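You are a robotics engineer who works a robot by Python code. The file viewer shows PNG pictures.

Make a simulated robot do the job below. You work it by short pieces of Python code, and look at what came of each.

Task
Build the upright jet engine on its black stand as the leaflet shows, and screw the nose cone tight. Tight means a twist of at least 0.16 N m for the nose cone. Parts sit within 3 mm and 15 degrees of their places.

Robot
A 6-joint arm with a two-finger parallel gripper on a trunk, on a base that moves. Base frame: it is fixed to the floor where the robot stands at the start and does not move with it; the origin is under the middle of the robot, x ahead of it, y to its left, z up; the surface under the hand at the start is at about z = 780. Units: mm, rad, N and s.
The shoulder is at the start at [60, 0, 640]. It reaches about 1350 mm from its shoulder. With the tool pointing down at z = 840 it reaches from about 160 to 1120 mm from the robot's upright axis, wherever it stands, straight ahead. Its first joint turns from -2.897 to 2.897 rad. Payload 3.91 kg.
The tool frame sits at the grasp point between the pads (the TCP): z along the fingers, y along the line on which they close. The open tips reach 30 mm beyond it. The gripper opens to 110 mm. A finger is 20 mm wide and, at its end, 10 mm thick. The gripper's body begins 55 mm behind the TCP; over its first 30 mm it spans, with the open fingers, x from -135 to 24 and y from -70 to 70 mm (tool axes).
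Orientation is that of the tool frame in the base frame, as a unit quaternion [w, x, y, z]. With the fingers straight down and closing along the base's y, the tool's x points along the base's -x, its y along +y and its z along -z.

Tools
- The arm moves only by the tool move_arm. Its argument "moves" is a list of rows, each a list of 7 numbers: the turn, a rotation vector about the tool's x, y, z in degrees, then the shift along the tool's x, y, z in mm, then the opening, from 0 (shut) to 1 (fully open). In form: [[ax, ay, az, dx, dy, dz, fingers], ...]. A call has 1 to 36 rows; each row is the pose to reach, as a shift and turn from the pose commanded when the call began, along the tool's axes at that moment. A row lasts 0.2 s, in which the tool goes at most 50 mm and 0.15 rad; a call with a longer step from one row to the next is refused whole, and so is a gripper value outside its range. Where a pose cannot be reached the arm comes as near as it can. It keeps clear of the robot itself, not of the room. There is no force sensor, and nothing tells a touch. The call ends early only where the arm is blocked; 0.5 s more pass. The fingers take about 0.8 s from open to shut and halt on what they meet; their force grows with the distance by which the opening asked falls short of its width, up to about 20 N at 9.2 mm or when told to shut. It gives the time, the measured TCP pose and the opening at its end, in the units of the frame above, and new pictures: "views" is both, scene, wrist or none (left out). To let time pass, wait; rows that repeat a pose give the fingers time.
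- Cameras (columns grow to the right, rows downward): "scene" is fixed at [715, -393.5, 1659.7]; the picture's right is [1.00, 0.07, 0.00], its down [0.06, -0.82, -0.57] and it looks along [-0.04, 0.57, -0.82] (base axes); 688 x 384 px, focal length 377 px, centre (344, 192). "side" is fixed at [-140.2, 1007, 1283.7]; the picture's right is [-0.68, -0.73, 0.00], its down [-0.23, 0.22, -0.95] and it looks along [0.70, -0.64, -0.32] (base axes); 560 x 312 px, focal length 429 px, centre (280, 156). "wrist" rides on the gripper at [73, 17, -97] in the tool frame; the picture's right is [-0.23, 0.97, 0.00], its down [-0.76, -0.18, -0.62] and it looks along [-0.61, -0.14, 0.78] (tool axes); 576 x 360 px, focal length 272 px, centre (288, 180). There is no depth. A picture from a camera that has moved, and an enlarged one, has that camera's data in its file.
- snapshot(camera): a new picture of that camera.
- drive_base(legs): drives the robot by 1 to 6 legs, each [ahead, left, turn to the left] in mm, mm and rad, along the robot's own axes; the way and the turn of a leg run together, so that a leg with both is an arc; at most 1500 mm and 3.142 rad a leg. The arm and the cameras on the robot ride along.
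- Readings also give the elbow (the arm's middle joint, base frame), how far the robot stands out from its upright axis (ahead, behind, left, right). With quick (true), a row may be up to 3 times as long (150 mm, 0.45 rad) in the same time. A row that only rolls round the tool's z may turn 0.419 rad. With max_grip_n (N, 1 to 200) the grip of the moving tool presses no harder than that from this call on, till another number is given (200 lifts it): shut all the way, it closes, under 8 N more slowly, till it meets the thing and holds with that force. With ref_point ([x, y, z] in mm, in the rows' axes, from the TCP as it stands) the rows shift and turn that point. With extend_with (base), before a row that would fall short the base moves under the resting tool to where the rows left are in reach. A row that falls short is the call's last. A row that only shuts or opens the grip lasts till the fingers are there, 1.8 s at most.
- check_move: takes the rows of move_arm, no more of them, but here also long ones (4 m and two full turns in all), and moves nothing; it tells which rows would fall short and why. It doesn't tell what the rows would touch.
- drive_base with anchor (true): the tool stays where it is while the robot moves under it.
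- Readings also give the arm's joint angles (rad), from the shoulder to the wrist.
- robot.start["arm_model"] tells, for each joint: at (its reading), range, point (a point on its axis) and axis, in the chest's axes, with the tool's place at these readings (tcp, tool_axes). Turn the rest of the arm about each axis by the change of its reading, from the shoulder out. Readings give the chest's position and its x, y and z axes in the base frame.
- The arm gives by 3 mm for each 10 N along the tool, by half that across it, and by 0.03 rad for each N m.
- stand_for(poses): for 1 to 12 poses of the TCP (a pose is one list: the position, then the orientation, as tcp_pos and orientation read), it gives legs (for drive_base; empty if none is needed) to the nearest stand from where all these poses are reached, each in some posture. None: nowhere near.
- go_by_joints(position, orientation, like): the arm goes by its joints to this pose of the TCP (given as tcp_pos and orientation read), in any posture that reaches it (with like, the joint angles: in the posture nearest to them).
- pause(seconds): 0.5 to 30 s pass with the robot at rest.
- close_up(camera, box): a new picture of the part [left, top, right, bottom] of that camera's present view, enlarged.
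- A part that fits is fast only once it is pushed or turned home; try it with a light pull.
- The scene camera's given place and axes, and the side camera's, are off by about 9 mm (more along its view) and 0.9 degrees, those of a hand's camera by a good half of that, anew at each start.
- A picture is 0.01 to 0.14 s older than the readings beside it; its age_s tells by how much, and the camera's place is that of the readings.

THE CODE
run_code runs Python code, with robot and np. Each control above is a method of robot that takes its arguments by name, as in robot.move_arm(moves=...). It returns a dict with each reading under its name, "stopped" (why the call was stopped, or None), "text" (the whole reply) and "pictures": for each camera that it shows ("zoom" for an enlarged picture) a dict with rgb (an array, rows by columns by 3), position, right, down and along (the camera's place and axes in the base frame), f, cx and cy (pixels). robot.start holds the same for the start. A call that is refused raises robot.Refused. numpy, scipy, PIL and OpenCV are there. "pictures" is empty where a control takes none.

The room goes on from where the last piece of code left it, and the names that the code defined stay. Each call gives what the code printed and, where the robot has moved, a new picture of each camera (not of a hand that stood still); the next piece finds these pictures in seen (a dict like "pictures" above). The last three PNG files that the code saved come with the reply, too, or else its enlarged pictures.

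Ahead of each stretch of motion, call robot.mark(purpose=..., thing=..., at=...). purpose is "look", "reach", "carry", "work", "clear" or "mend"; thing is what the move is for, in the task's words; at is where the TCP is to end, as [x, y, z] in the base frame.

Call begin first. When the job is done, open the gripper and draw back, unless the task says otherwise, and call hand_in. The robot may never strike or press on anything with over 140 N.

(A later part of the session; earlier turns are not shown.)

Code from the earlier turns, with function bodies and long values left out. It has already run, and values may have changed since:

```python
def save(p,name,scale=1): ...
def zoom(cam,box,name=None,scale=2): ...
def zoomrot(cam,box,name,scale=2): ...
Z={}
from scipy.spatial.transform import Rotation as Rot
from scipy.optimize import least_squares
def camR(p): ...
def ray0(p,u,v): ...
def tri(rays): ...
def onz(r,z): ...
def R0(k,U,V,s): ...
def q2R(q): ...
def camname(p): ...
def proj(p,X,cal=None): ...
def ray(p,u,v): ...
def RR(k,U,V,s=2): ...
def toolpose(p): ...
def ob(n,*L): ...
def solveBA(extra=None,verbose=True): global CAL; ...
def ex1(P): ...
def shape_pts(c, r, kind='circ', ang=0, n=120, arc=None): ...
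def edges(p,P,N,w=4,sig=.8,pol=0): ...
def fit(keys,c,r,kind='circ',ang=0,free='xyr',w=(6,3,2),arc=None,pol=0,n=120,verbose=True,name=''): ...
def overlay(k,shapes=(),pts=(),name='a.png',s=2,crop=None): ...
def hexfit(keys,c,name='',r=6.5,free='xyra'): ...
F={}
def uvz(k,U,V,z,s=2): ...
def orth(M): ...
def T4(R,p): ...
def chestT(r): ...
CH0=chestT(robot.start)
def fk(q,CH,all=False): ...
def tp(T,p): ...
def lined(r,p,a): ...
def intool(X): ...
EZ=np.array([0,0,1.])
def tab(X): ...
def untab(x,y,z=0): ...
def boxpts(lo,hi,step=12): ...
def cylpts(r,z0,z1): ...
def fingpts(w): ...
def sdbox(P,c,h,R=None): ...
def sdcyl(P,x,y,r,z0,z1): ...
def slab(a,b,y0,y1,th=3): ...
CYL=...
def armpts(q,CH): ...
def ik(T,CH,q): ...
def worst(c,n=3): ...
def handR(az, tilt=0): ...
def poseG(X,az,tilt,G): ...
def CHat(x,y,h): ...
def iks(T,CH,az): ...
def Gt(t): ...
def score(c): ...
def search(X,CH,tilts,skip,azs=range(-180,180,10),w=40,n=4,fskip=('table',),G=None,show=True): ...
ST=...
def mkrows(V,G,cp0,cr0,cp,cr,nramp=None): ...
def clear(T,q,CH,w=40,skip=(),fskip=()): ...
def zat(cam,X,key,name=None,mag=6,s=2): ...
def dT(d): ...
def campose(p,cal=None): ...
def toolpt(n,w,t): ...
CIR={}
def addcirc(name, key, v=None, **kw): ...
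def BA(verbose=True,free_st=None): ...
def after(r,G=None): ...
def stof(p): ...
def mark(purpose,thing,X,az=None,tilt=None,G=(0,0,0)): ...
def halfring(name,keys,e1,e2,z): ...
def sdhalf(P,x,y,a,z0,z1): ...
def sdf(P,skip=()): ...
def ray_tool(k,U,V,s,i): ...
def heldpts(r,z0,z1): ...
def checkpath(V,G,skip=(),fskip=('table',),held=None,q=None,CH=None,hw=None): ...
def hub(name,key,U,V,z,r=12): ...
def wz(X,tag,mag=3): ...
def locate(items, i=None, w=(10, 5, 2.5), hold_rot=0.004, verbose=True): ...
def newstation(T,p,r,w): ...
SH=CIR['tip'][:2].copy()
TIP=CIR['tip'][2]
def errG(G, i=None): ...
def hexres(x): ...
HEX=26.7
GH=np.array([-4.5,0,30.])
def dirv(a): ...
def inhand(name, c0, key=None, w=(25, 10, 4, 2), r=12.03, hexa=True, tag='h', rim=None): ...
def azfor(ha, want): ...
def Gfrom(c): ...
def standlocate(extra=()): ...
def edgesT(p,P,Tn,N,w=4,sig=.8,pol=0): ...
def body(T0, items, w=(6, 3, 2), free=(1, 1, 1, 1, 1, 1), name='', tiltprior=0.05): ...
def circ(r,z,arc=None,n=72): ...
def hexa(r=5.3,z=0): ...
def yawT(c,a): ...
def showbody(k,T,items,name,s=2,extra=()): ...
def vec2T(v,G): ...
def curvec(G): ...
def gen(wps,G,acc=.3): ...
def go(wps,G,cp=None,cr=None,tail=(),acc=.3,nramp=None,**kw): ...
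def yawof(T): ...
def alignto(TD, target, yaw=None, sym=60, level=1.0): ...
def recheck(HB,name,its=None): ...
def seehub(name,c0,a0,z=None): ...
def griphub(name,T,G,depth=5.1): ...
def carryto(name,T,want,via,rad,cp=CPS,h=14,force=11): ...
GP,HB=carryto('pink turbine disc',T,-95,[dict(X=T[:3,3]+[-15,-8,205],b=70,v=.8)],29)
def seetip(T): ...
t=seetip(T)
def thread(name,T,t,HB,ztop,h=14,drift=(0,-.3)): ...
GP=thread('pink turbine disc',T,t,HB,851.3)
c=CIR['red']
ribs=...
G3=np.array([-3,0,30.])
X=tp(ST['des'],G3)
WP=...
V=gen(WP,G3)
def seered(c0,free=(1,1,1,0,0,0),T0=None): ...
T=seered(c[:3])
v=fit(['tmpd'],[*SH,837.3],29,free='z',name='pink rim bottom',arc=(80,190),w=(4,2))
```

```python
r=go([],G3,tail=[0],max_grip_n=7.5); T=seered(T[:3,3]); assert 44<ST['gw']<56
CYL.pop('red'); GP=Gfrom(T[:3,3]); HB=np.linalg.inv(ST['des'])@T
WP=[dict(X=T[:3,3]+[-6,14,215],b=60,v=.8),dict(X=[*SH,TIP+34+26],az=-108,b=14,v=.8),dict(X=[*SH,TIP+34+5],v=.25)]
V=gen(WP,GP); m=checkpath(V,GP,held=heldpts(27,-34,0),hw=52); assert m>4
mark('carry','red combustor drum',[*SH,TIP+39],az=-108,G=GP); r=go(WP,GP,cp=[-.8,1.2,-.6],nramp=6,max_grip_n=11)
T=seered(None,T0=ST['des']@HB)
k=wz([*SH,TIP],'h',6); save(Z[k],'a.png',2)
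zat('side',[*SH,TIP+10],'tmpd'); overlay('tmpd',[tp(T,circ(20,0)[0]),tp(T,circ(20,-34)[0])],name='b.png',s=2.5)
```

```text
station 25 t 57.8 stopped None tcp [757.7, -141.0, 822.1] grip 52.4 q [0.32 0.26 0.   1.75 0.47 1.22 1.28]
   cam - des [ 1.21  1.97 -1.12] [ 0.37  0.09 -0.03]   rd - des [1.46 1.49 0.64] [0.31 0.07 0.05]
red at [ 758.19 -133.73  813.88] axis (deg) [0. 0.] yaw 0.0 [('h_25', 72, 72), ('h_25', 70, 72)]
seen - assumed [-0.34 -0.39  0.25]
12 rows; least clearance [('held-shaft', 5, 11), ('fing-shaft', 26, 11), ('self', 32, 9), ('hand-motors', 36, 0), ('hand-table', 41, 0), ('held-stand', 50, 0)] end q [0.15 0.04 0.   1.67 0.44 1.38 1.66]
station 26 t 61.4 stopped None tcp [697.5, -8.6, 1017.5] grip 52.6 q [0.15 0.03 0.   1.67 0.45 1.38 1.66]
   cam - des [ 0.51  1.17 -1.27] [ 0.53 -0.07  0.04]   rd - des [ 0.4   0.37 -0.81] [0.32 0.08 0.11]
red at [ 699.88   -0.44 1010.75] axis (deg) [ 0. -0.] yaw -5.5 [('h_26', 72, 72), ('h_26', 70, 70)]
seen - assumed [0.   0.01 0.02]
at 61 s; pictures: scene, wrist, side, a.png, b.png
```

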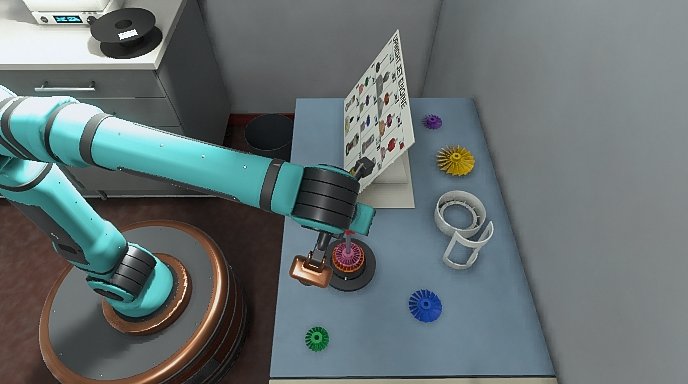

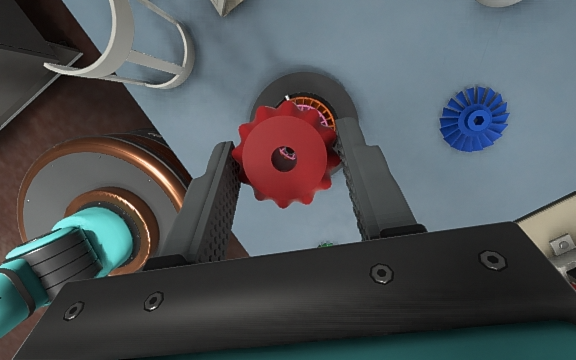

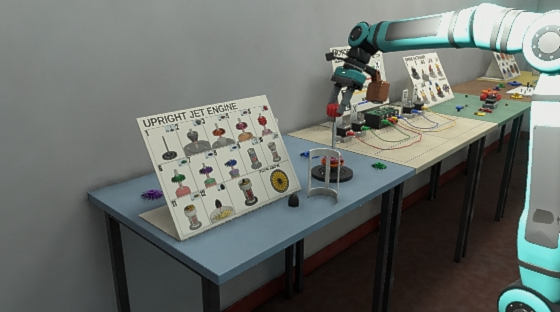

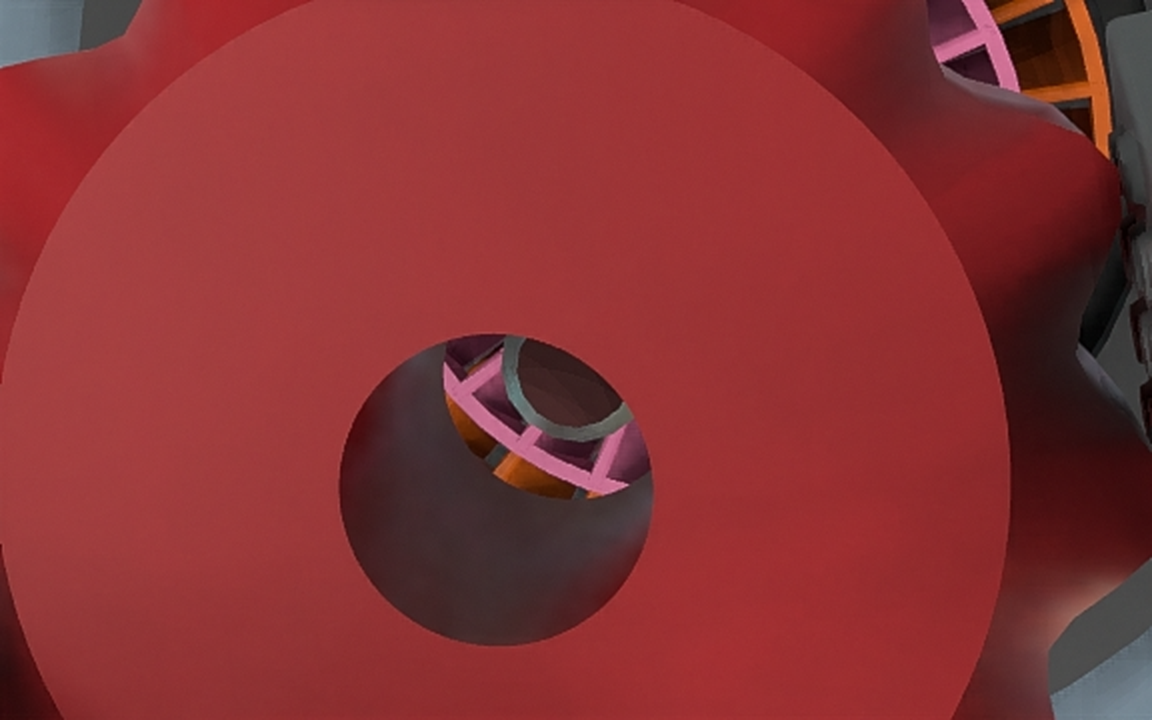

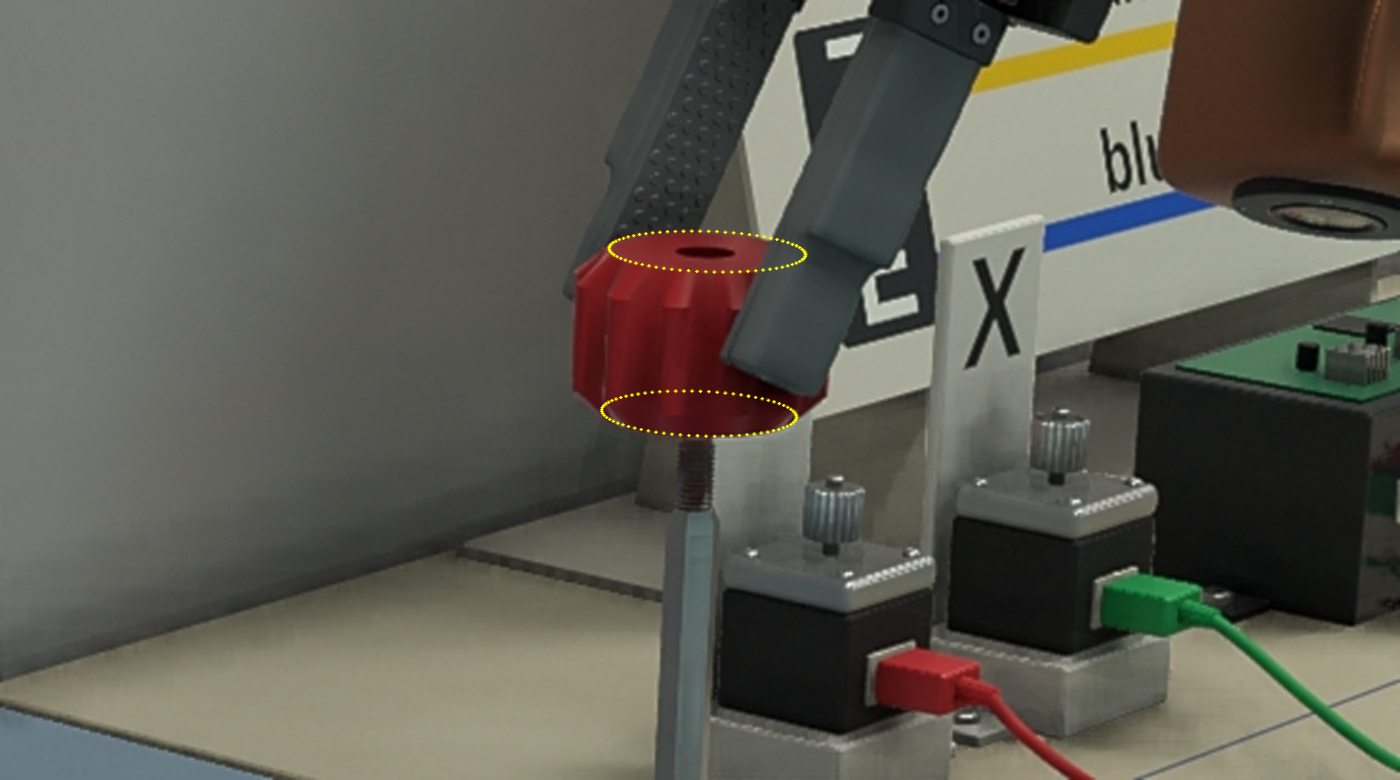

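```python
t=fit([k],uvz(k,577,368,TIP),2.95,free='xy',w=(4,2),arc=(200,330),name='tip'); print('bore - tip',T[:2,3]-t['c'][:2]); assert np.linalg.norm(T[:2,3]-t['c'][:2])<2
GP,w1=alignto(T,[*t['c'][:2],T[2,3]-2],None,level=0)
mark('carry','red combustor drum',[*SH,885.3],G=GP)
go([w1|dict(v=.06,b=1),dict(X=np.r_[w1['X'][:2],944+34],v=.13)],GP)
T0=ST['des']@HB; T=seered(None,T0=T0); assert abs(T[:3,3]-T0[:3,3]).max()<1.3 and ST['r']['tcp_pos'][2]-ST['des'][2,3]<3
X=tp(ST['des'],GP); X[2]=885.8; X[1]-=.3
go([dict(X=X,v=.45)],GP); T=seered(None,T0=ST['des']@HB)
zat('side',[*SH,870],'tmpd','b.png',s=2.5)
```

```text
tip circ {'x': 699.59, 'y': -0.83, 'z': 971.73, 'r': 2.95, 'a': 0.0} inl 92 / 95 med 0.15
bore - tip [0.29 0.4 ]
shift [-0.29 -0.4  -2.  ] yaw 0 level [0. 0.]
station 27 t 63.0 stopped None tcp [696.7, -8.4, 986.0] grip 52.6 q [0.15 0.04 0.   1.72 0.45 1.33 1.63]
   cam - des [1.09 0.42 0.13] [0.54 0.05 0.19]   rd - des [-0.11  0.97  0.44] [0.41 0.15 0.13]
red at [699.59  -0.83 977.98] axis (deg) [ 0. -0.] yaw -5.5 [('h_27', 72, 72), ('h_27', 70, 70)]
seen - assumed [-0.    0.01  0.  ]
station 28 t 64.8 stopped None tcp [696.2, -9.1, 892.8] grip 52.6 q [0.15 0.06 0.   1.86 0.47 1.18 1.56]
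   cam - des [0.45 1.62 0.86] [ 0.15 -0.17  0.19]   rd - des [-0.61  0.57 -0.56] [-0.04 -0.04  0.16]
red at [699.6   -1.12 885.7 ] axis (deg) [ 0. -0.] yaw -5.5 [('h_28', 27, 47), ('h_28', 61, 62)]
seen - assumed [ 0.01  0.02 -0.07]
at 65 s; pictures: scene, wrist, side, a.png, b.png
```

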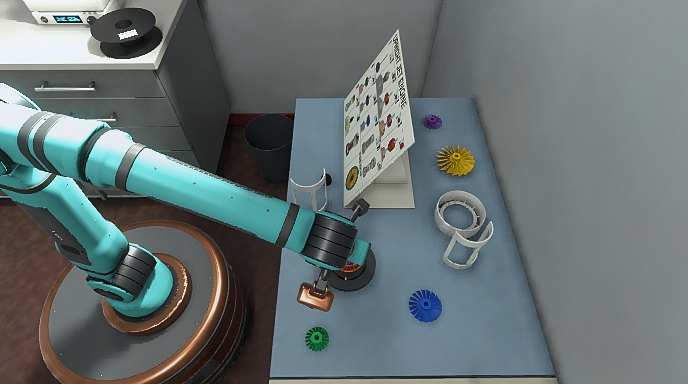

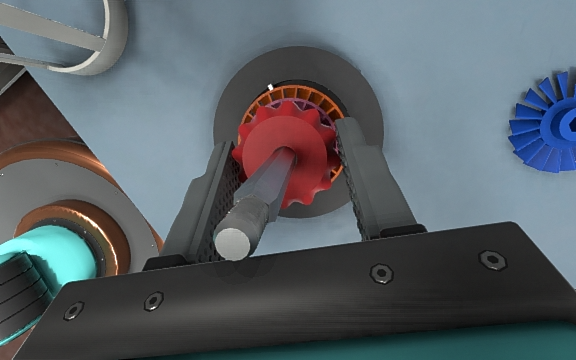

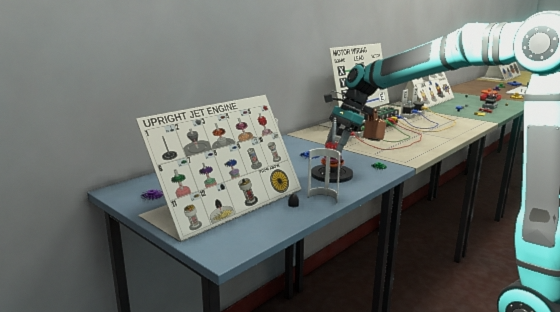

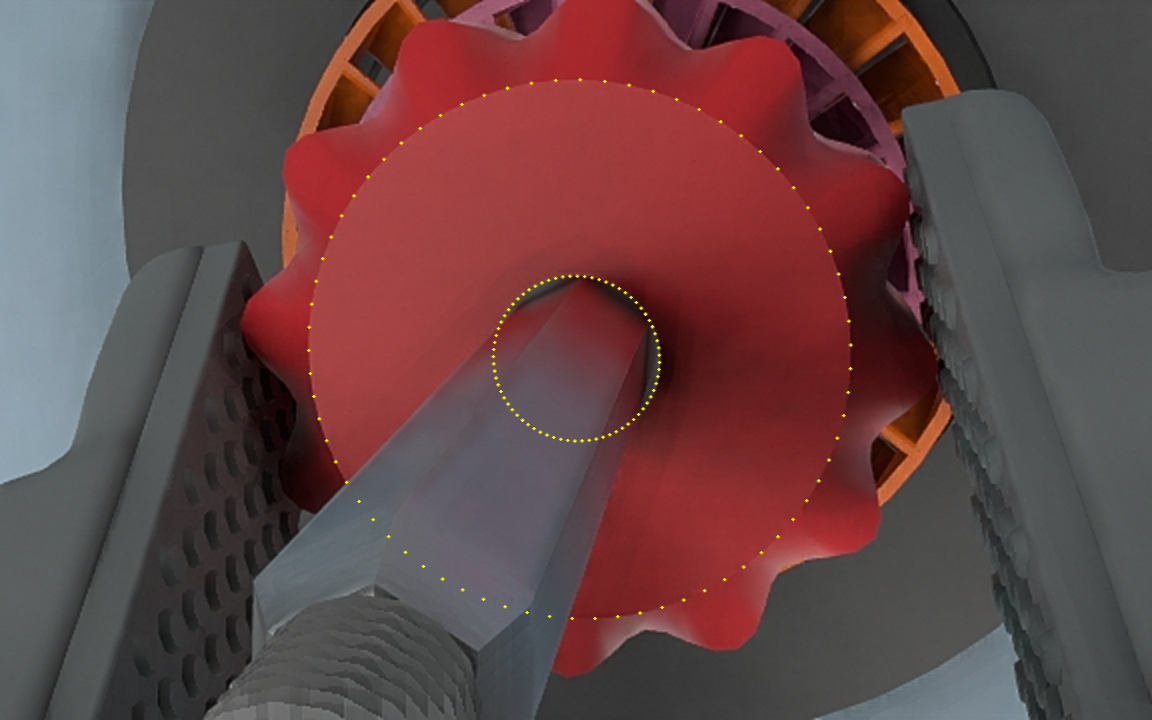

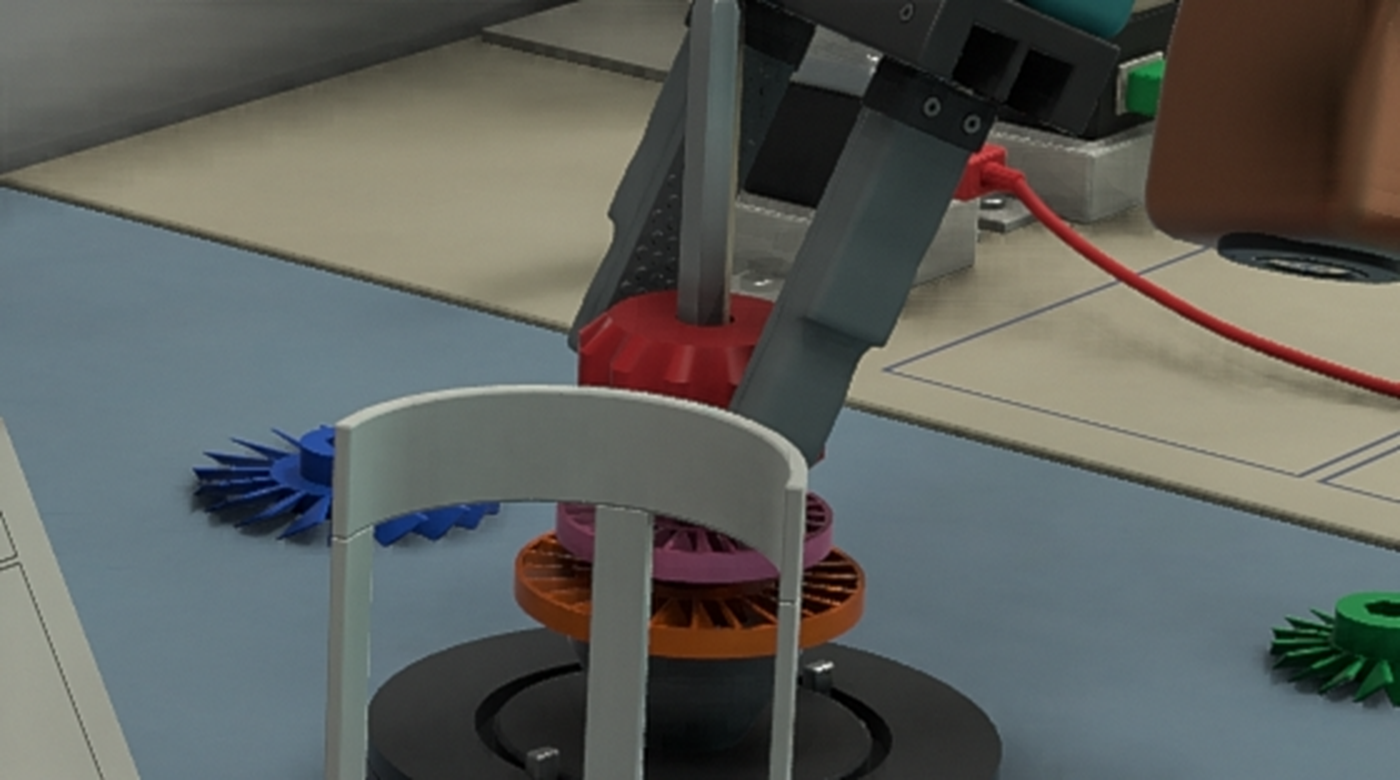

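```python
mark('clear','red combustor drum',tp(ST['des'],GP),G=GP)
r=go([],GP,tail=[66])
CYL['r1']=(SH[0],SH[1],27,851,885.4)
print('cable',[uvz('d6',u,v,783,2.5).round() for u,v in [(600,622),(650,633),(700,628),(760,610)]])
CYL['cable']=(740,-420,85,779,792)
F['greenh']=hexfit(['s2','w5'],CIR['green'][:3],'green',r=5.27); F['purpleh']=hexfit(['s3'],CIR['purple2'][:3],'purple',r=5.27)
c=CIR['green']; CYL['green']=(c[0],c[1],26,779,786); CYL['greenh']=(c[0],c[1],12,779,793.3); azg=F['greenh']['a']-120; X=tp(ST['des'],GH)
WP=[dict(X=X+dirv(-108)*45+[0,0,10],b=20,v=.7),dict(X=[c[0]+5,c[1]+15,850],az=azg,w=38,b=30),dict(X=[c[0],c[1],795],w=36,v=.5)]
V=gen(WP,GH); m=checkpath(V,GH); print(V[:,:6].round(0))
T=poseG([c[0],c[1],788.2],azg,25,GH); print(worst(clear(T,iks(T,CH0,azg)[0],CH0,32,('green','greenh'),('table',)),5))
pc=CIR['purple2']; CYL['purple']=(pc[0],pc[1],32,779,793.3)
for xb,yb in [(-175,400),(-175,470),(-175,525),(-200,525)]:
    b=untab(xb,yb); CH=CHat(b[0],b[1],4.45); print(xb,yb,b)
    search([pc[0],pc[1],788.2],CH,(-28,-25,-22,-19,-16,0,16,20,25),('purple',),azs=[49.2+60*j for j in range(-3,3)],n=4)
```

```text
station 29 t 65.4 stopped None tcp [696.1, -9.6, 892.4] grip 66.8 q [0.15 0.07 0.   1.86 0.47 1.18 1.56]
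   cam - des [0.43 1.29 0.48] [ 0.18 -0.11  0.18]   rd - des [-0.71  0.07 -0.96] [-0.04 -0.04  0.16]
cable [array([ 791., -341.,  783.]), array([ 741., -347.,  783.]), array([ 720., -395.,  783.]), array([ 713., -486.,  783.])]
green hex 240 {'x': 643.24, 'y': -179.56, 'z': 793.27, 'r': 5.26, 'a': 46.09}
purple hex 120 {'x': 936.78, 'y': 508.96, 'z': 793.26, 'r': 5.24, 'a': 49.18}
10 rows; least clearance [('fing-r1', 6, 0), ('fing-green', 7, 9), ('fing-greenh', 7, 9), ('hand-shaft', 17, 0), ('fing-p1', 23, 0), ('fing-shaft', 27, 0)] end q [0.42 0.19 0.   1.85 0.33 1.41 0.77]
[[ 696.  -12.  867. -108.   25.   66.]
 [ 688.  -36.  872. -108.   25.   66.]
 [ 679.  -65.  870. -102.   25.   61.]
 [ 671.  -91.  865.  -95.   25.   55.]
 [ 663. -117.  860.  -87.   25.   49.]
 [ 655. -143.  854.  -80.   25.   43.]
 [ 648. -165.  839.  -75.   25.   38.]
 [ 645. -174.  816.  -74.   25.   37.]
 [ 644. -178.  801.  -74.   25.   36.]
 [ 643. -180.  795.  -74.   25.   36.]]
[('hand-cable', 25), ('hand-table', 26), ('hand-motors', 39), ('self', 58), ('arm-motors', 91)]
-175 400 [347.89 126.52   0.  ]
   (12, -130.8, -16, [('self', 8), ('arm-table', 11), ('arm-leaflet', 12), ('arm-A', 13)], array([-0.56,  0.25,  0.  ,  1.75, -0.06,  1.41,  2.94]))
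   (11, -130.8, -19, [('self', 5), ('arm-table', 8), ('arm-A', 11), ('arm-leaflet', 13)], array([-0.57,  0.27,  0.  ,  1.73, -0.07,  1.46,  2.95]))
   (10, -130.8, -22, [('self', 2), ('arm-table', 5), ('arm-A', 10), ('arm-leaflet', 13)], array([-0.57,  0.29,  0.  ,  1.71, -0.08,  1.52,  2.95]))
   (10, 169.2, -16, [('arm-A', 10), ('arm-table', 13), ('self', 15), ('arm-leaflet', 17)], array([-0.48,  0.22,  0.  ,  1.79,  0.19,  1.34, -2.46]))
-175 470 [342.46 196.31   0.  ]
   (21, 169.2, -22, [('self', 8), ('arm-table', 13), ('hand-wall', 21), ('arm-leaflet', 21)], array([-0.37,  0.21,  0.  ,  1.82,  0.23,  1.43, -2.58]))
   (19, 169.2, -19, [('self', 11), ('arm-table', 16), ('arm-leaflet', 19), ('hand-wall', 26)], array([-0.38,  0.19,  0.  ,  1.83,  0.2 ,  1.39, -2.56]))
   (17, 169.2, -16, [('self', 14), ('arm-leaflet', 17), ('arm-table', 18), ('hand-leaflet', 29)], array([-0.39,  0.18,  0.  ,  1.85,  0.17,  1.34, -2.55]))
   (14, -130.8, -25, [('self', 1), ('arm-table', 8), ('arm-leaflet', 14), ('hand-wall', 30)], array([-0.49,  0.25,  0.  ,  1.77, -0.12,  1.54,  2.88]))
-175 525 [338.19 251.14   0.  ]
   (21, 169.2, -22, [('self', 8), ('arm-table', 16), ('arm-leaflet', 21), ('hand-wall', 21)], array([-0.29,  0.18,  0.  ,  1.86,  0.2 ,  1.44, -2.65]))
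   (19, 169.2, -19, [('self', 10), ('arm-leaflet', 19), ('arm-table', 19), ('hand-wall', 26)], array([-0.3 ,  0.17,  0.  ,  1.87,  0.18,  1.39, -2.63]))
   (16, 169.2, -16, [('self', 13), ('arm-leaflet', 16), ('arm-table', 22), ('hand-leaflet', 29)], array([-0.31,  0.15,  0.  ,  1.89,  0.15,  1.35, -2.62]))
   (15, 169.2, -25, [('self', 5), ('arm-table', 13), ('arm-wall', 15), ('hand-wall', 16)], array([-0.28,  0.2 ,  0.  ,  1.84,  0.22,  1.48, -2.66]))
-200 525 [313.27 249.2    0.  ]
   (18, 169.2, -22, [('self', 7), ('arm-leaflet', 18), ('hand-wall', 21), ('arm-wall', 26)], array([-0.28,  0.22,  0.  ,  1.81,  0.2 ,  1.45, -2.65]))
   (16, 169.2, -19, [('self', 10), ('arm-leaflet', 16), ('hand-wall', 26), ('arm-table', 37)], array([-0.29,  0.2 ,  0.  ,  1.82,  0.17,  1.4 , -2.64]))
   (15, 169.2, -25, [('self', 4), ('arm-wall', 15), ('hand-wall', 16), ('arm-leaflet', 19)], array([-0.27,  0.24,  0.  ,  1.79,  0.22,  1.49, -2.66]))
   (14, 169.2, -16, [('self', 12), ('arm-leaflet', 14), ('hand-leaflet', 29), ('hand-wall', 31)], array([-0.3 ,  0.19,  0.  ,  1.84,  0.15,  1.36, -2.63]))
at 65 s; pictures: scene, wrist, side
```

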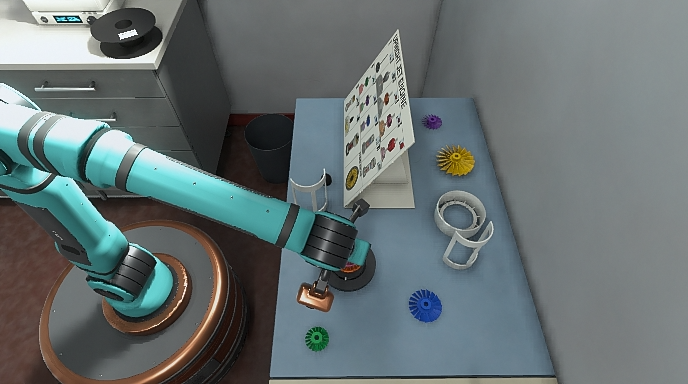

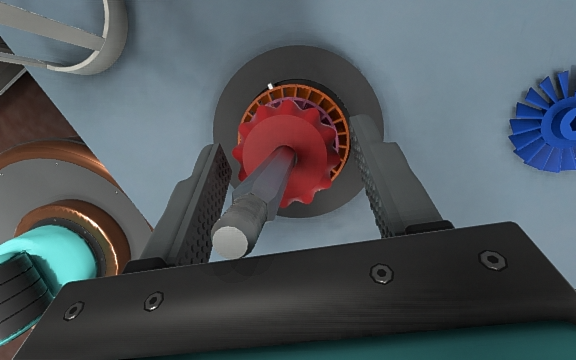

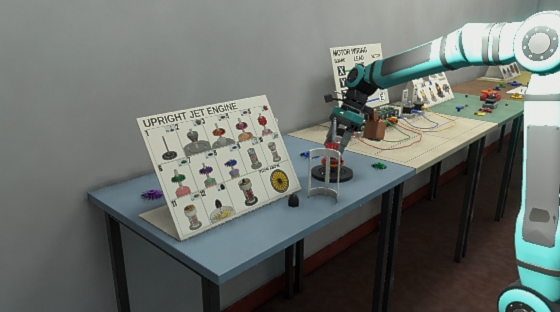

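```python
mark('reach','green compressor disc',[c[0],c[1],788.2],az=azg,G=GH)
r=go(WP,GH,cp=[-.6,1.6,-.2],nramp=6)
T=seehub('green',c[:3],F['greenh']['a']); assert abs(T[:3,3]-c[:3]).max()<4
T=griphub('green',T,GH)
CYL.pop('green');CYL.pop('greenh')
GP,HB=carryto('green compressor disc',T,-35,[dict(X=T[:3,3]+[8,30,205],az=-55,b=70,v=.8)],26,cp=[-.8,.9,-.5])
T=recheck(HB,'green'); t=seetip(T)
```

```text
station 30 t 68.6 stopped None tcp [646.1, -185.9, 822.3] grip 36.4 q [0.42 0.18 0.   1.85 0.34 1.41 0.76]
   cam - des [ 0.62  1.08 -0.75] [ 0.34 -0.2   0.15]   rd - des [ 0.48  1.9  -1.79] [ 0.29 -0.24  0.17]
green at [ 643.36 -179.58  794.5 ] axis (deg) [0. 0.] yaw 45.84 [('h_30', 72, 72), ('h_30', 69, 72), ('h_30', 72, 72)]
seen - known [ 0.13 -0.04  1.22]
station 31 t 69.6 stopped None tcp [646.5, -186.6, 817.6] grip 31.6 q [0.42 0.19 0.   1.86 0.34 1.4  0.76]
   cam - des [ 1.06  1.2  -0.61] [ 0.48 -0.18  0.2 ]   rd - des [ 0.75  1.24 -0.89] [ 0.44 -0.21  0.17]
station 32 t 71.8 stopped None tcp [646.4, -186.4, 817.5] grip 20.3 q [0.42 0.19 0.   1.85 0.34 1.4  0.76]
   cam - des [ 1.39  1.12 -0.35] [ 0.38 -0.08  0.06]   rd - des [ 0.65  1.44 -0.99] [0.24 0.11 0.09]
green at [ 643.49 -180.08  794.45] axis (deg) [0. 0.] yaw 46.12 [('h_32', 72, 72), ('h_32', 67, 71), ('h_32', 72, 72)]
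seen - known [ 0.12 -0.5  -0.04]
az -33.334647681857234
12 rows; least clearance [('held-shaft', 6, 11), ('fing-shaft', 14, 11), ('self', 24, 9), ('hand-cable', 36, 0), ('hand-motors', 38, 1), ('hand-table', 39, 0)] end q [0.07 0.21 0.   1.46 0.22 1.85 0.53]
station 33 t 75.2 stopped None tcp [706.0, -2.9, 1016.3] grip 20.1 q [0.07 0.21 0.   1.46 0.22 1.85 0.53]
   cam - des [0.25 1.05 0.36] [ 0.02  0.02 -0.09]   rd - des [-0.65  1.97  0.54] [-0.01  0.09 -0.11]
green at [699.88  -0.43 991.8 ] axis (deg) [-0.  0.] yaw 86.76 [('h_33', 69, 72), ('h_33', 60, 71), ('h_33', 72, 72)]
moved in grip [-0.01  0.02  0.07] 0.1
tip inliers 88 seen - known [ 0.28 -0.25] bore - tip [-0.29  0.26] hex err 0.0552459983242386
at 75 s; pictures: scene, wrist, side, a.png
```

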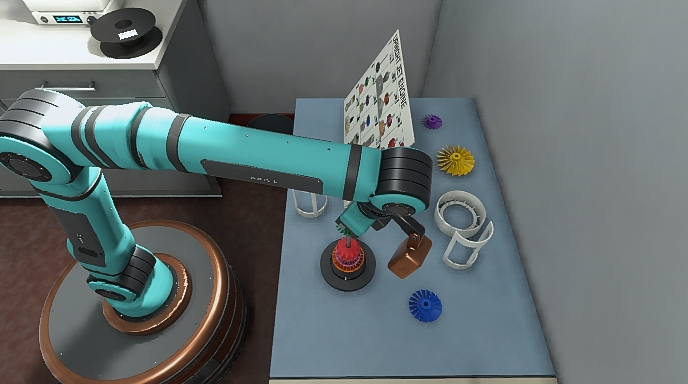

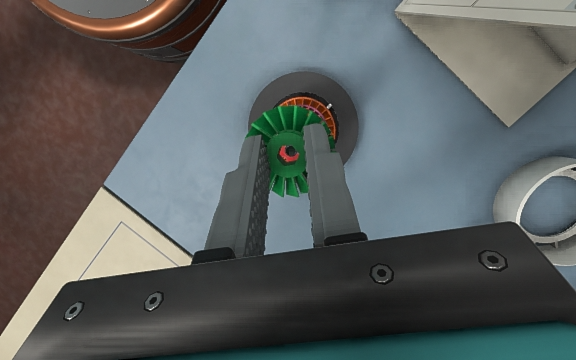

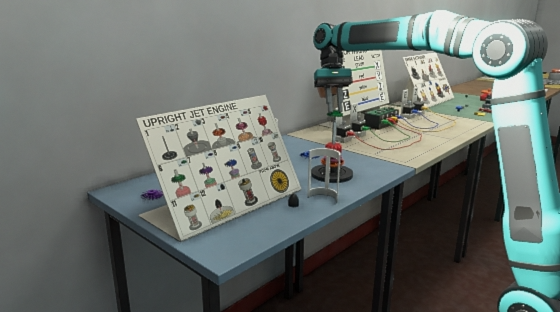

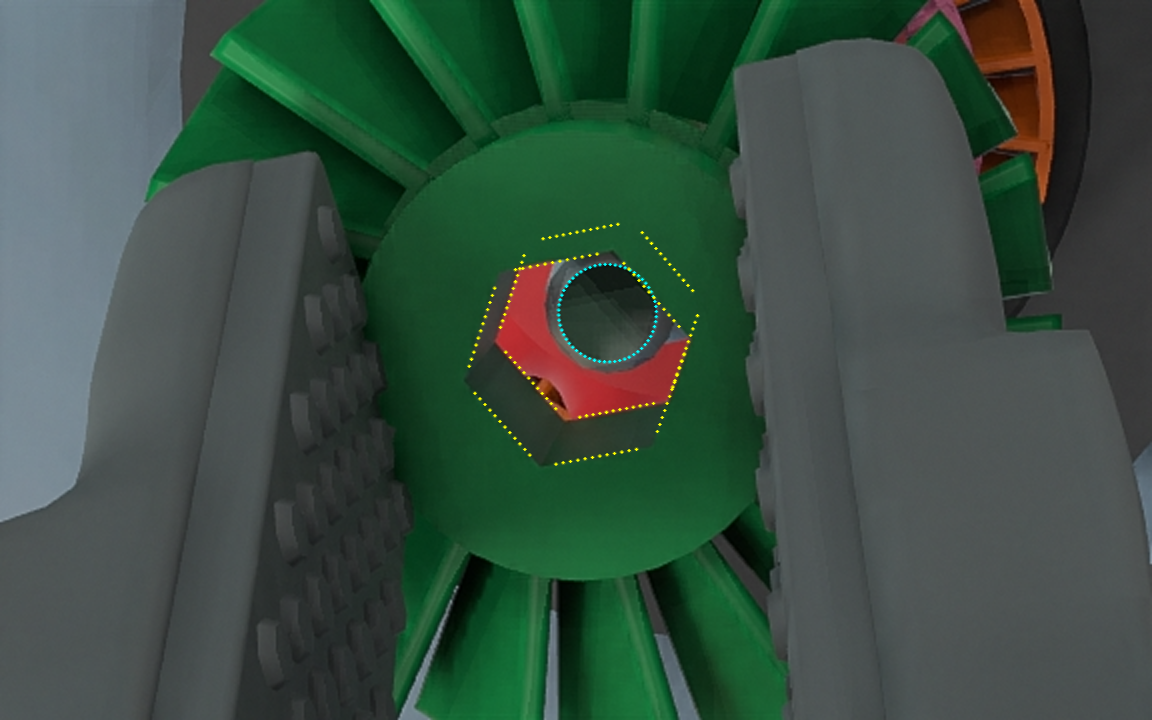

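```python
Z['fc33']=zoom('wrist',[470,130,576,280]); Z['fc33']['st']=ST['i']; Z['lf33']=zoom('wrist',[380,0,576,135]); Z['lf33']['st']=ST['i']
Tq=poseG([*SH,899.3],ST['az'],25,GP); w_=worst(clear(Tq,ik(Tq,CH0,ST['q'])[0],CH0,22,('r1',),('table',)),4); print(w_); assert w_[0][1]>=3
GP=thread('green compressor disc',T,t,HB,899.3,drift=(0,0))
save(Z['fc33'],'b.png',2); zat('side',[*SH,890],'tmpd','c.png',s=2.5)
```

```text
[('fing-shaft', 5), ('hand-shaft', 12), ('self', 34), ('fing-p2', 41)]
shift [ 0.29 -0.26 -2.  ] yaw -0.06 level [0. 0.]
station 34 t 76.9 stopped None tcp [706.0, -3.8, 983.9] grip 20.1 q [0.07 0.21 0.   1.51 0.21 1.79 0.52]
   cam - des [-0.28  1.64  1.5 ] [ 0.13  0.02 -0.13]   rd - des [-0.93  1.34  1.94] [ 0.1   0.05 -0.08]
green compressor disc at [700.17  -0.7  957.95] axis (deg) [0. 0.] yaw 86.49 [('h_34', 52, 71), ('h_34', 60, 69), ('h_34', 72, 72)]
moved in grip [-0.    0.01  0.02] -0.2
station 35 t 78.2 stopped None tcp [706.4, -3.9, 923.2] grip 20.1 q [0.07 0.22 0.   1.61 0.21 1.69 0.5 ]
   cam - des [-0.14  1.03  0.34] [0.06 0.01 0.1 ]   rd - des [-0.53  1.24 -0.56] [ 0.1   0.05 -0.08]
green compressor disc at [700.11  -0.57 900.31] axis (deg) [0. 0.] yaw 86.47 [('h_35', 35, 40), ('h_35', 28, 65), ('h_35', 40, 57)]
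moved in grip [-0.06  0.13  0.58] -0.2
at 78 s; pictures: scene, wrist, side, a.png, b.png, c.png
```

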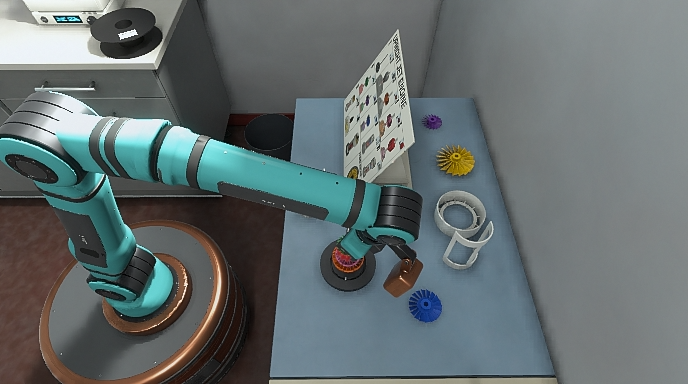

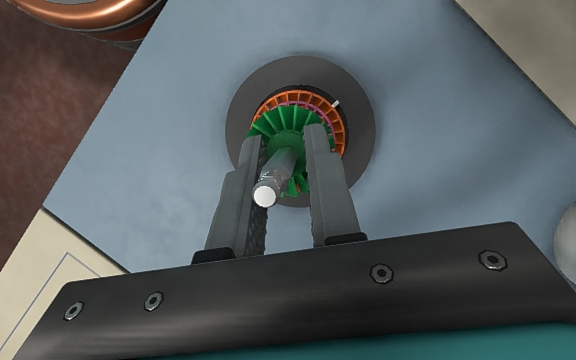

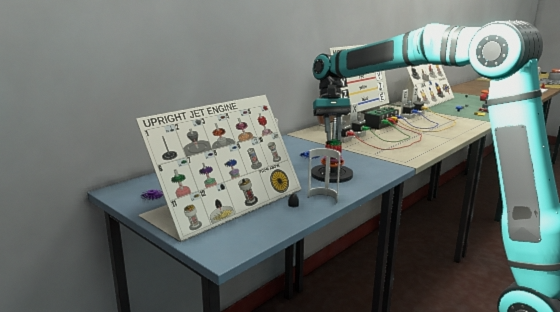

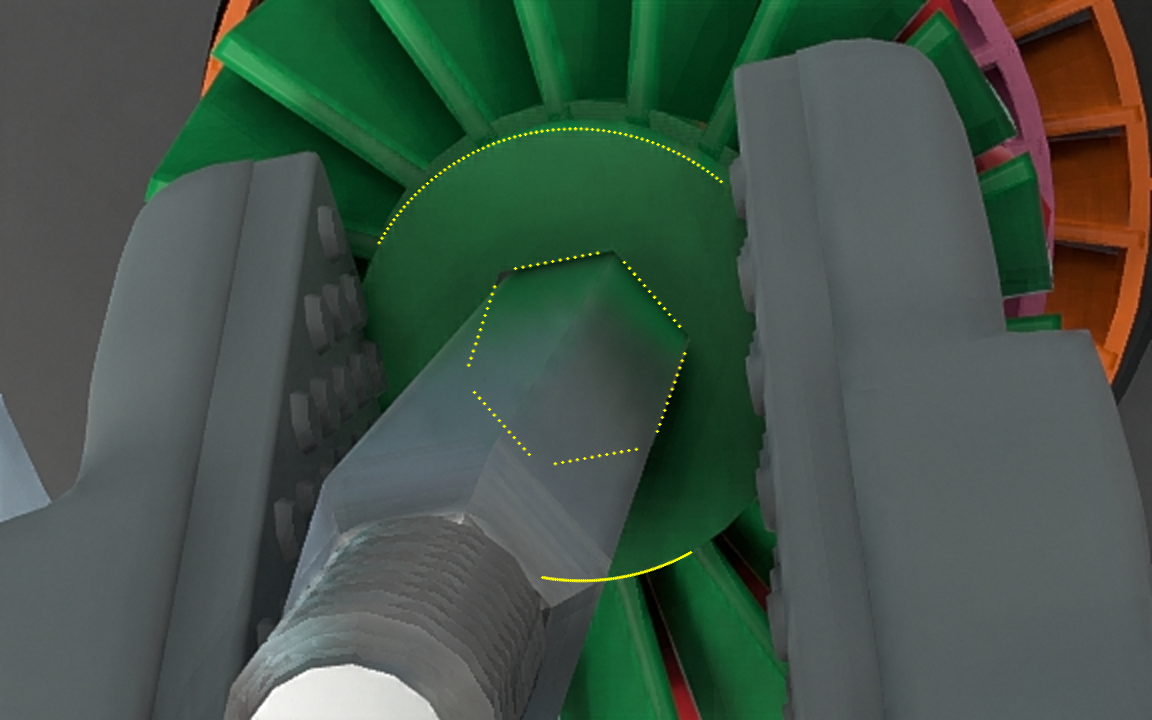

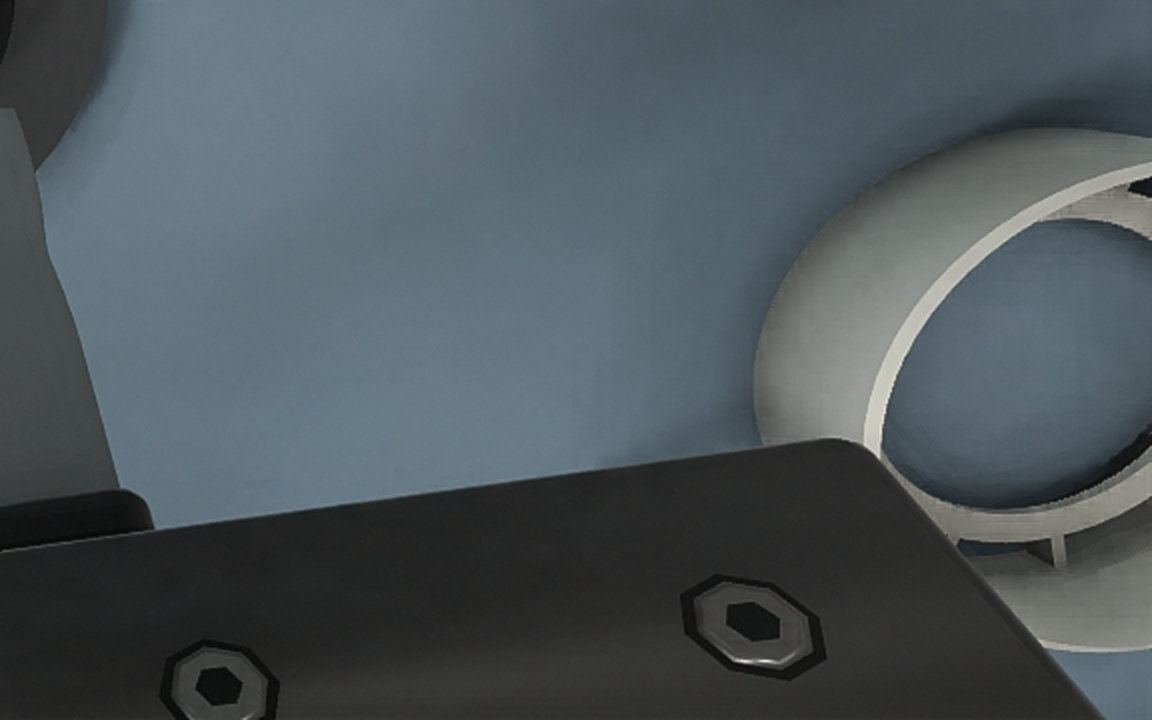

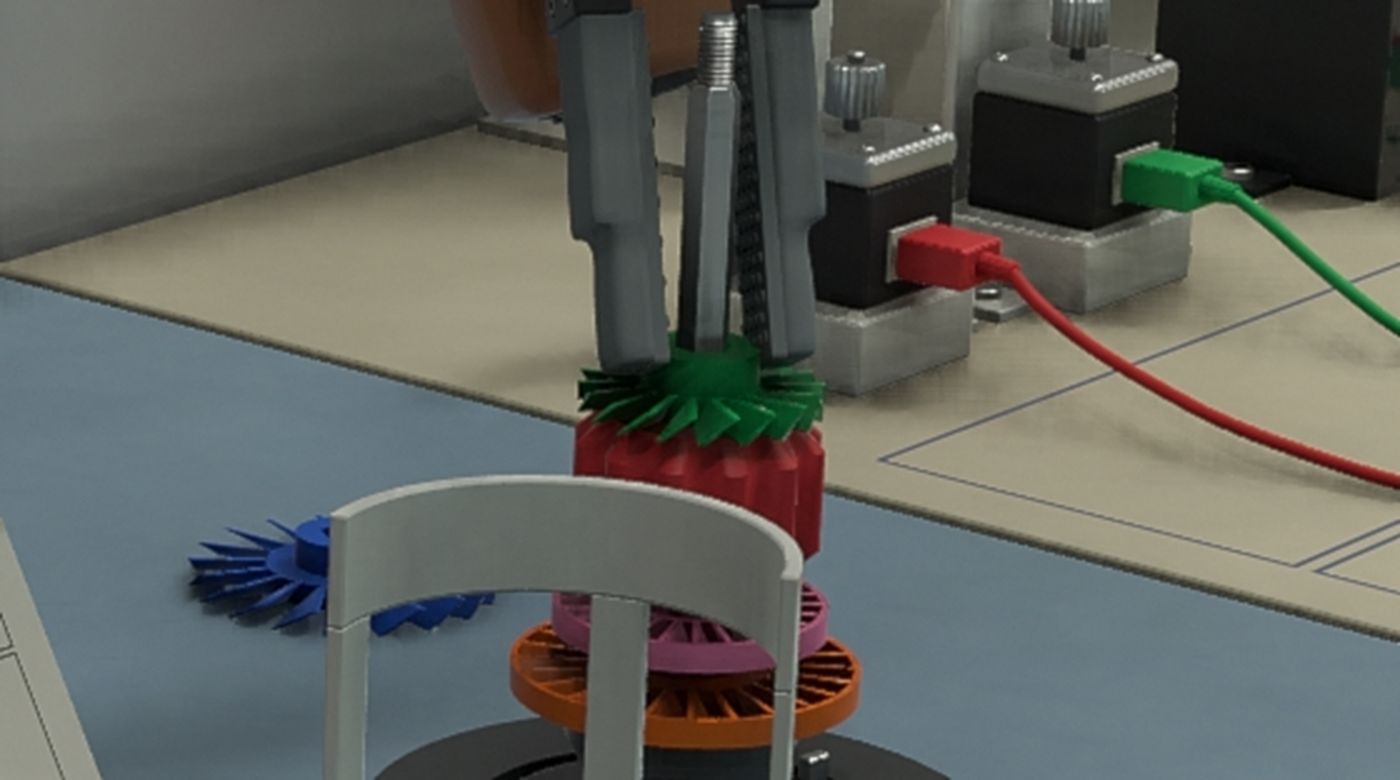

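```python
mark('clear','green compressor disc',tp(ST['des'],GP),G=GP)
r=go([],GP,tail=[38])
CYL['gr1']=(SH[0],SH[1],26,885,892); CYL['gr2']=(SH[0],SH[1],12,885,899.4)
# re-derive the table frame and the leaflet in the refined calibration
FL=tri([RR('d7',605,668,2.5),RR('s11',311,401,2)])[0]; FR=tri([RR('d7',1211,335,2.5),RR('s12',970,741,2)])[0]; BL=tri([RR('d7',198,412,2.5),RR('s11',1108,396,2)])[0]
print('table',tab(FL),tab(FR),tab(BL)); print('leaflet top',tab(tri([RR('d7',348,181,2.5),RR('s11',771,86,2)])[0]),tab(tri([RR('d5',503,552,2.5),RR('s3',326,364,2)])[0]))
def legres(x):
    out=[]
    for (k,u,v),p in [(('d7',580,740),untab(x[0],850-x[1])),(('d8',762,360),untab(x[0],x[1]))]:
        o,d=RR(k,u,v,2.5); n=np.cross(d,EZ); n/=np.linalg.norm(n); out.append((p-o)@n)
    return out
lg=least_squares(legres,[50,30]).x; print('leg insets',lg)
BD=np.array([335,246.]); print('base to leg',np.linalg.norm(untab(lg[0],850-lg[1])[:2]-BD)-305-20,'to cabinet',min(np.linalg.norm(np.array([60,583])-BD*f) for f in np.linspace(0,1,20))-305)
GN=np.array([4.5,0,30.]); X=tp(ST['des'],GN); TRV=np.array([565,234,1110.])
WP1=[dict(X=X+dirv(-33)*5+[0,0,95],b=40,v=.7),dict(X=[650,90,1060],az=50,tilt=5,b=80),dict(X=TRV,az=169.2,tilt=-20,w=36)]
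V1=gen(WP1,GN); checkpath(V1,GN); q1=iks(vec2T(V1[-1],GN),CH0,169.2)[0]; print(q1)
Vd=np.array([[pc[0]-BD[0],pc[1]-BD[1],z,169.2,-20,36,0,0] for z in (1080,1000,900,850,788)])
print(robot.check_move(moves=mkrows(np.vstack([V1[::2],V1[-1:],Vd]),GN,ST['cp'],ST['cr'],ST['cp'],ST['cr'])[0])['text'])
for f in (.3,.6,1):
    CH=CHat(*(BD*f),0); print(f,worst(clear(T4(np.eye(3),[*(BD*f),0])@vec2T(V1[-1],GN),q1,CH,36),4))
Vd2=np.array([[pc[0],pc[1],z,169.2,-20,36,0,0] for z in np.linspace(1080,788,16)]); checkpath(Vd2,GN,skip=('purple',),q=q1,CH=CHat(*BD,0))
```

```text
station 36 t 78.8 stopped None tcp [706.4, -4.2, 922.9] grip 38.3 q [0.07 0.22 0.   1.61 0.21 1.69 0.49]
   cam - des [-0.14  0.77  0.02] [0.08 0.05 0.09]   rd - des [-0.53  0.94 -0.86] [ 0.1   0.05 -0.08]
table [  0.68 852.56 777.48] [  0.04  -2.54 779.5 ] [598.74 851.99 777.04]
leaflet top [ 312.43  829.35 1045.05] [ 308.89  407.87 1044.96]
leg insets [76.33 31.52]
base to leg 67.42011629373741 to cabinet 129.39804882152106
32 rows; least clearance [('self', -29, 31), ('fing-gr2', 9, 0), ('fing-shaft', 13, 2), ('fing-gr1', 13, 0), ('fing-r1', 19, 0), ('hand-shaft', 24, 0)] end q [-0.36  0.06  0.    1.41  0.2   1.97 -2.54]
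[-0.36  0.06  0.    1.41  0.2   1.97 -2.54]
would fall short: row 15, 16, 17, 18, 19, 20, 21, 22 (row 15: the arm would meet the robot's body; short by 4.0 mm and 1.204 rad; another posture of the arm reaches the last pose; with extend_with the robot looks for a place from which the rows are in reach)
0.3 [('self', -29), ('fing-leaflet', 151), ('hand-leaflet', 155), ('fing-A', 211)]
0.6 [('self', -29), ('fing-leaflet', 70), ('hand-leaflet', 137), ('arm-table', 179)]
1 [('self', -29), ('arm-table', 38), ('hand-wall', 62), ('arm-wall', 69)]
16 rows; least clearance [('self', -25, 0), ('arm-leaflet', 19, 15), ('arm-table', 20, 15), ('hand-leaflet', 21, 8), ('hand-wall', 23, 0), ('arm-wall', 30, 0)] end q [-0.38  0.18  0.    1.85  0.19  1.41 -2.63]
at 79 s; pictures: scene, wrist, side
```

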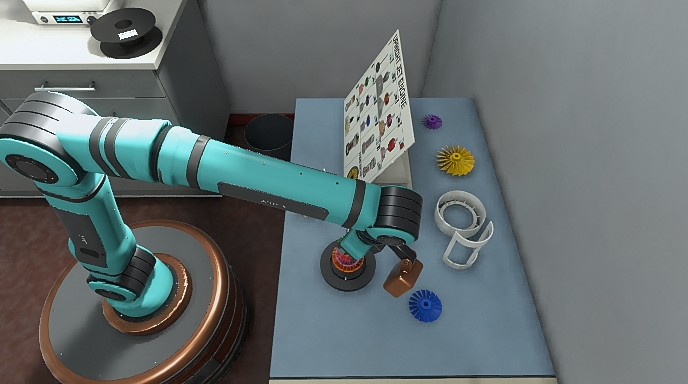

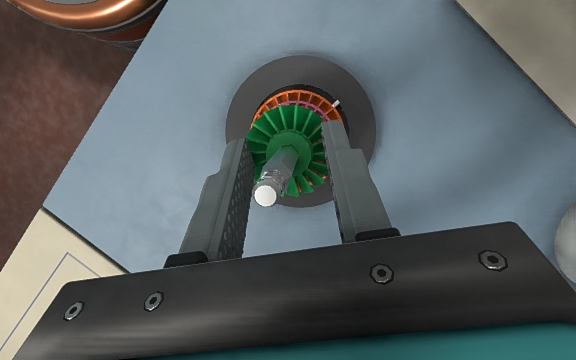

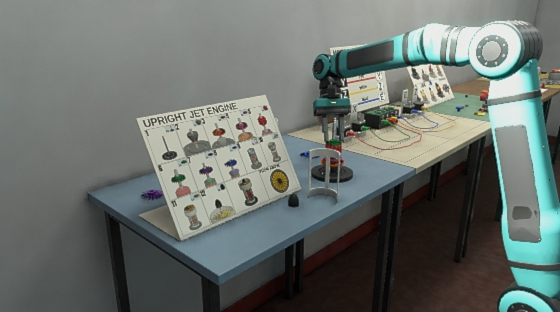

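```python
import re
def rowsT(Ts,w=.33):
    Ti=np.linalg.inv(ST['T']); return [[float(x) for x in np.r_[np.degrees(Rot.from_matrix((Ti@T)[:3,:3]).as_rotvec()),(Ti@T)[:3,3],w]] for T in Ts]
def probe(j7,j5=.2):
    qa=ST['q'].copy(); qb=np.array([-.3,.1,0,1.7,j5,1.0,j7]); Q=[qa+(qb-qa)*f for f in np.linspace(0,1,9)[1:]]
    js=np.arange(1.2,2.0,.03); Q+=[np.r_[qb[:5],j,j7] for j in js]
    tx=robot.check_move(moves=rowsT([fk(q,CH0) for q in Q]))['text']; m=re.search(r'\(row (\d+)',tx)
    if not m: return None,tx[:30]
    n=int(m.group(1))-1; q=Q[n]; return round(q[5],2),round(clear(fk(q,CH0),q,CH0)['self'],1),tx[tx.find('(row'):][:55]
for j7 in (-2.9,-2.75,-2.6,-2.45,-2.3,-2.15,-2.0,-1.5,-.3,0): print(j7,probe(j7))
```

```text
-2.9 (np.float64(1.09), np.float64(26.9), '(row 7: joint 6 at its end (1 is at the shoulder); shor')
-2.75 (np.float64(1.09), np.float64(28.2), '(row 7: joint 6 at its end (1 is at the shoulder); shor')
-2.6 (np.float64(1.0), np.float64(29.9), '(row 8: joint 6 at its end (1 is at the shoulder); shor')
-2.45 (np.float64(1.0), np.float64(31.2), '(row 8: joint 6 at its end (1 is at the shoulder); shor')
-2.3 (np.float64(1.0), np.float64(32.7), '(row 8: joint 6 at its end (1 is at the shoulder); shor')
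-2.15 (None, 'every row is in reach')
-2.0 (None, 'every row is in reach')
-1.5 (None, 'every row is in reach')
-0.3 (None, 'every row is in reach')
0 (None, 'every row is in reach')
at 79 s; pictures: scene, wrist, side
```

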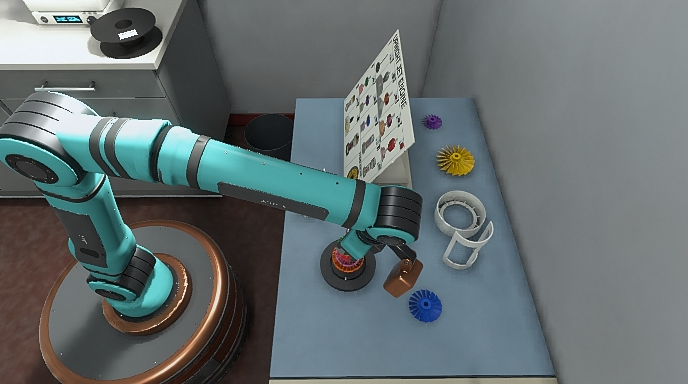

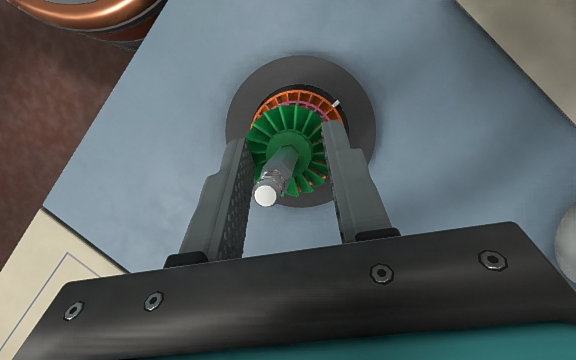

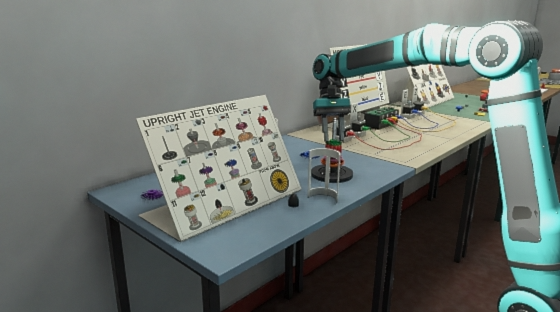

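```python
def unwrap(rows):
    prev=np.zeros(3)
    for r in rows:
        v=np.array(r[:3]); n=np.linalg.norm(v)
        if n>1e-6:
            alt=v*(1-360/n)
            if np.linalg.norm(alt-prev)<np.linalg.norm(v-prev): v=alt
        r[:3]=[float(x) for x in v]; prev=v
    return rows
_rowsT=rowsT
def rowsT(Ts,w=.33): return unwrap(_rowsT(Ts,w))
_mkrows=mkrows
def mkrows(*a,**k):
    rows,Ts=_mkrows(*a,**k); return unwrap(rows),Ts
for j7 in (-2.9,-2.75,-2.6,-2.45,-2.3,-2.15): print(j7,probe(j7))
```

```text
-2.9 (np.float64(1.8), np.float64(-28.5), "(row 29: the arm would meet the robot's body; short by ")
-2.75 (np.float64(1.86), np.float64(-29.8), "(row 31: the arm would meet the robot's body; short by ")
-2.6 (np.float64(1.92), np.float64(-27.6), "(row 33: the arm would meet the robot's body; short by ")
-2.45 (None, 'every row is in reach')
-2.3 (None, 'every row is in reach')
-2.15 (None, 'every row is in reach')
at 79 s; pictures: scene, wrist, side
```

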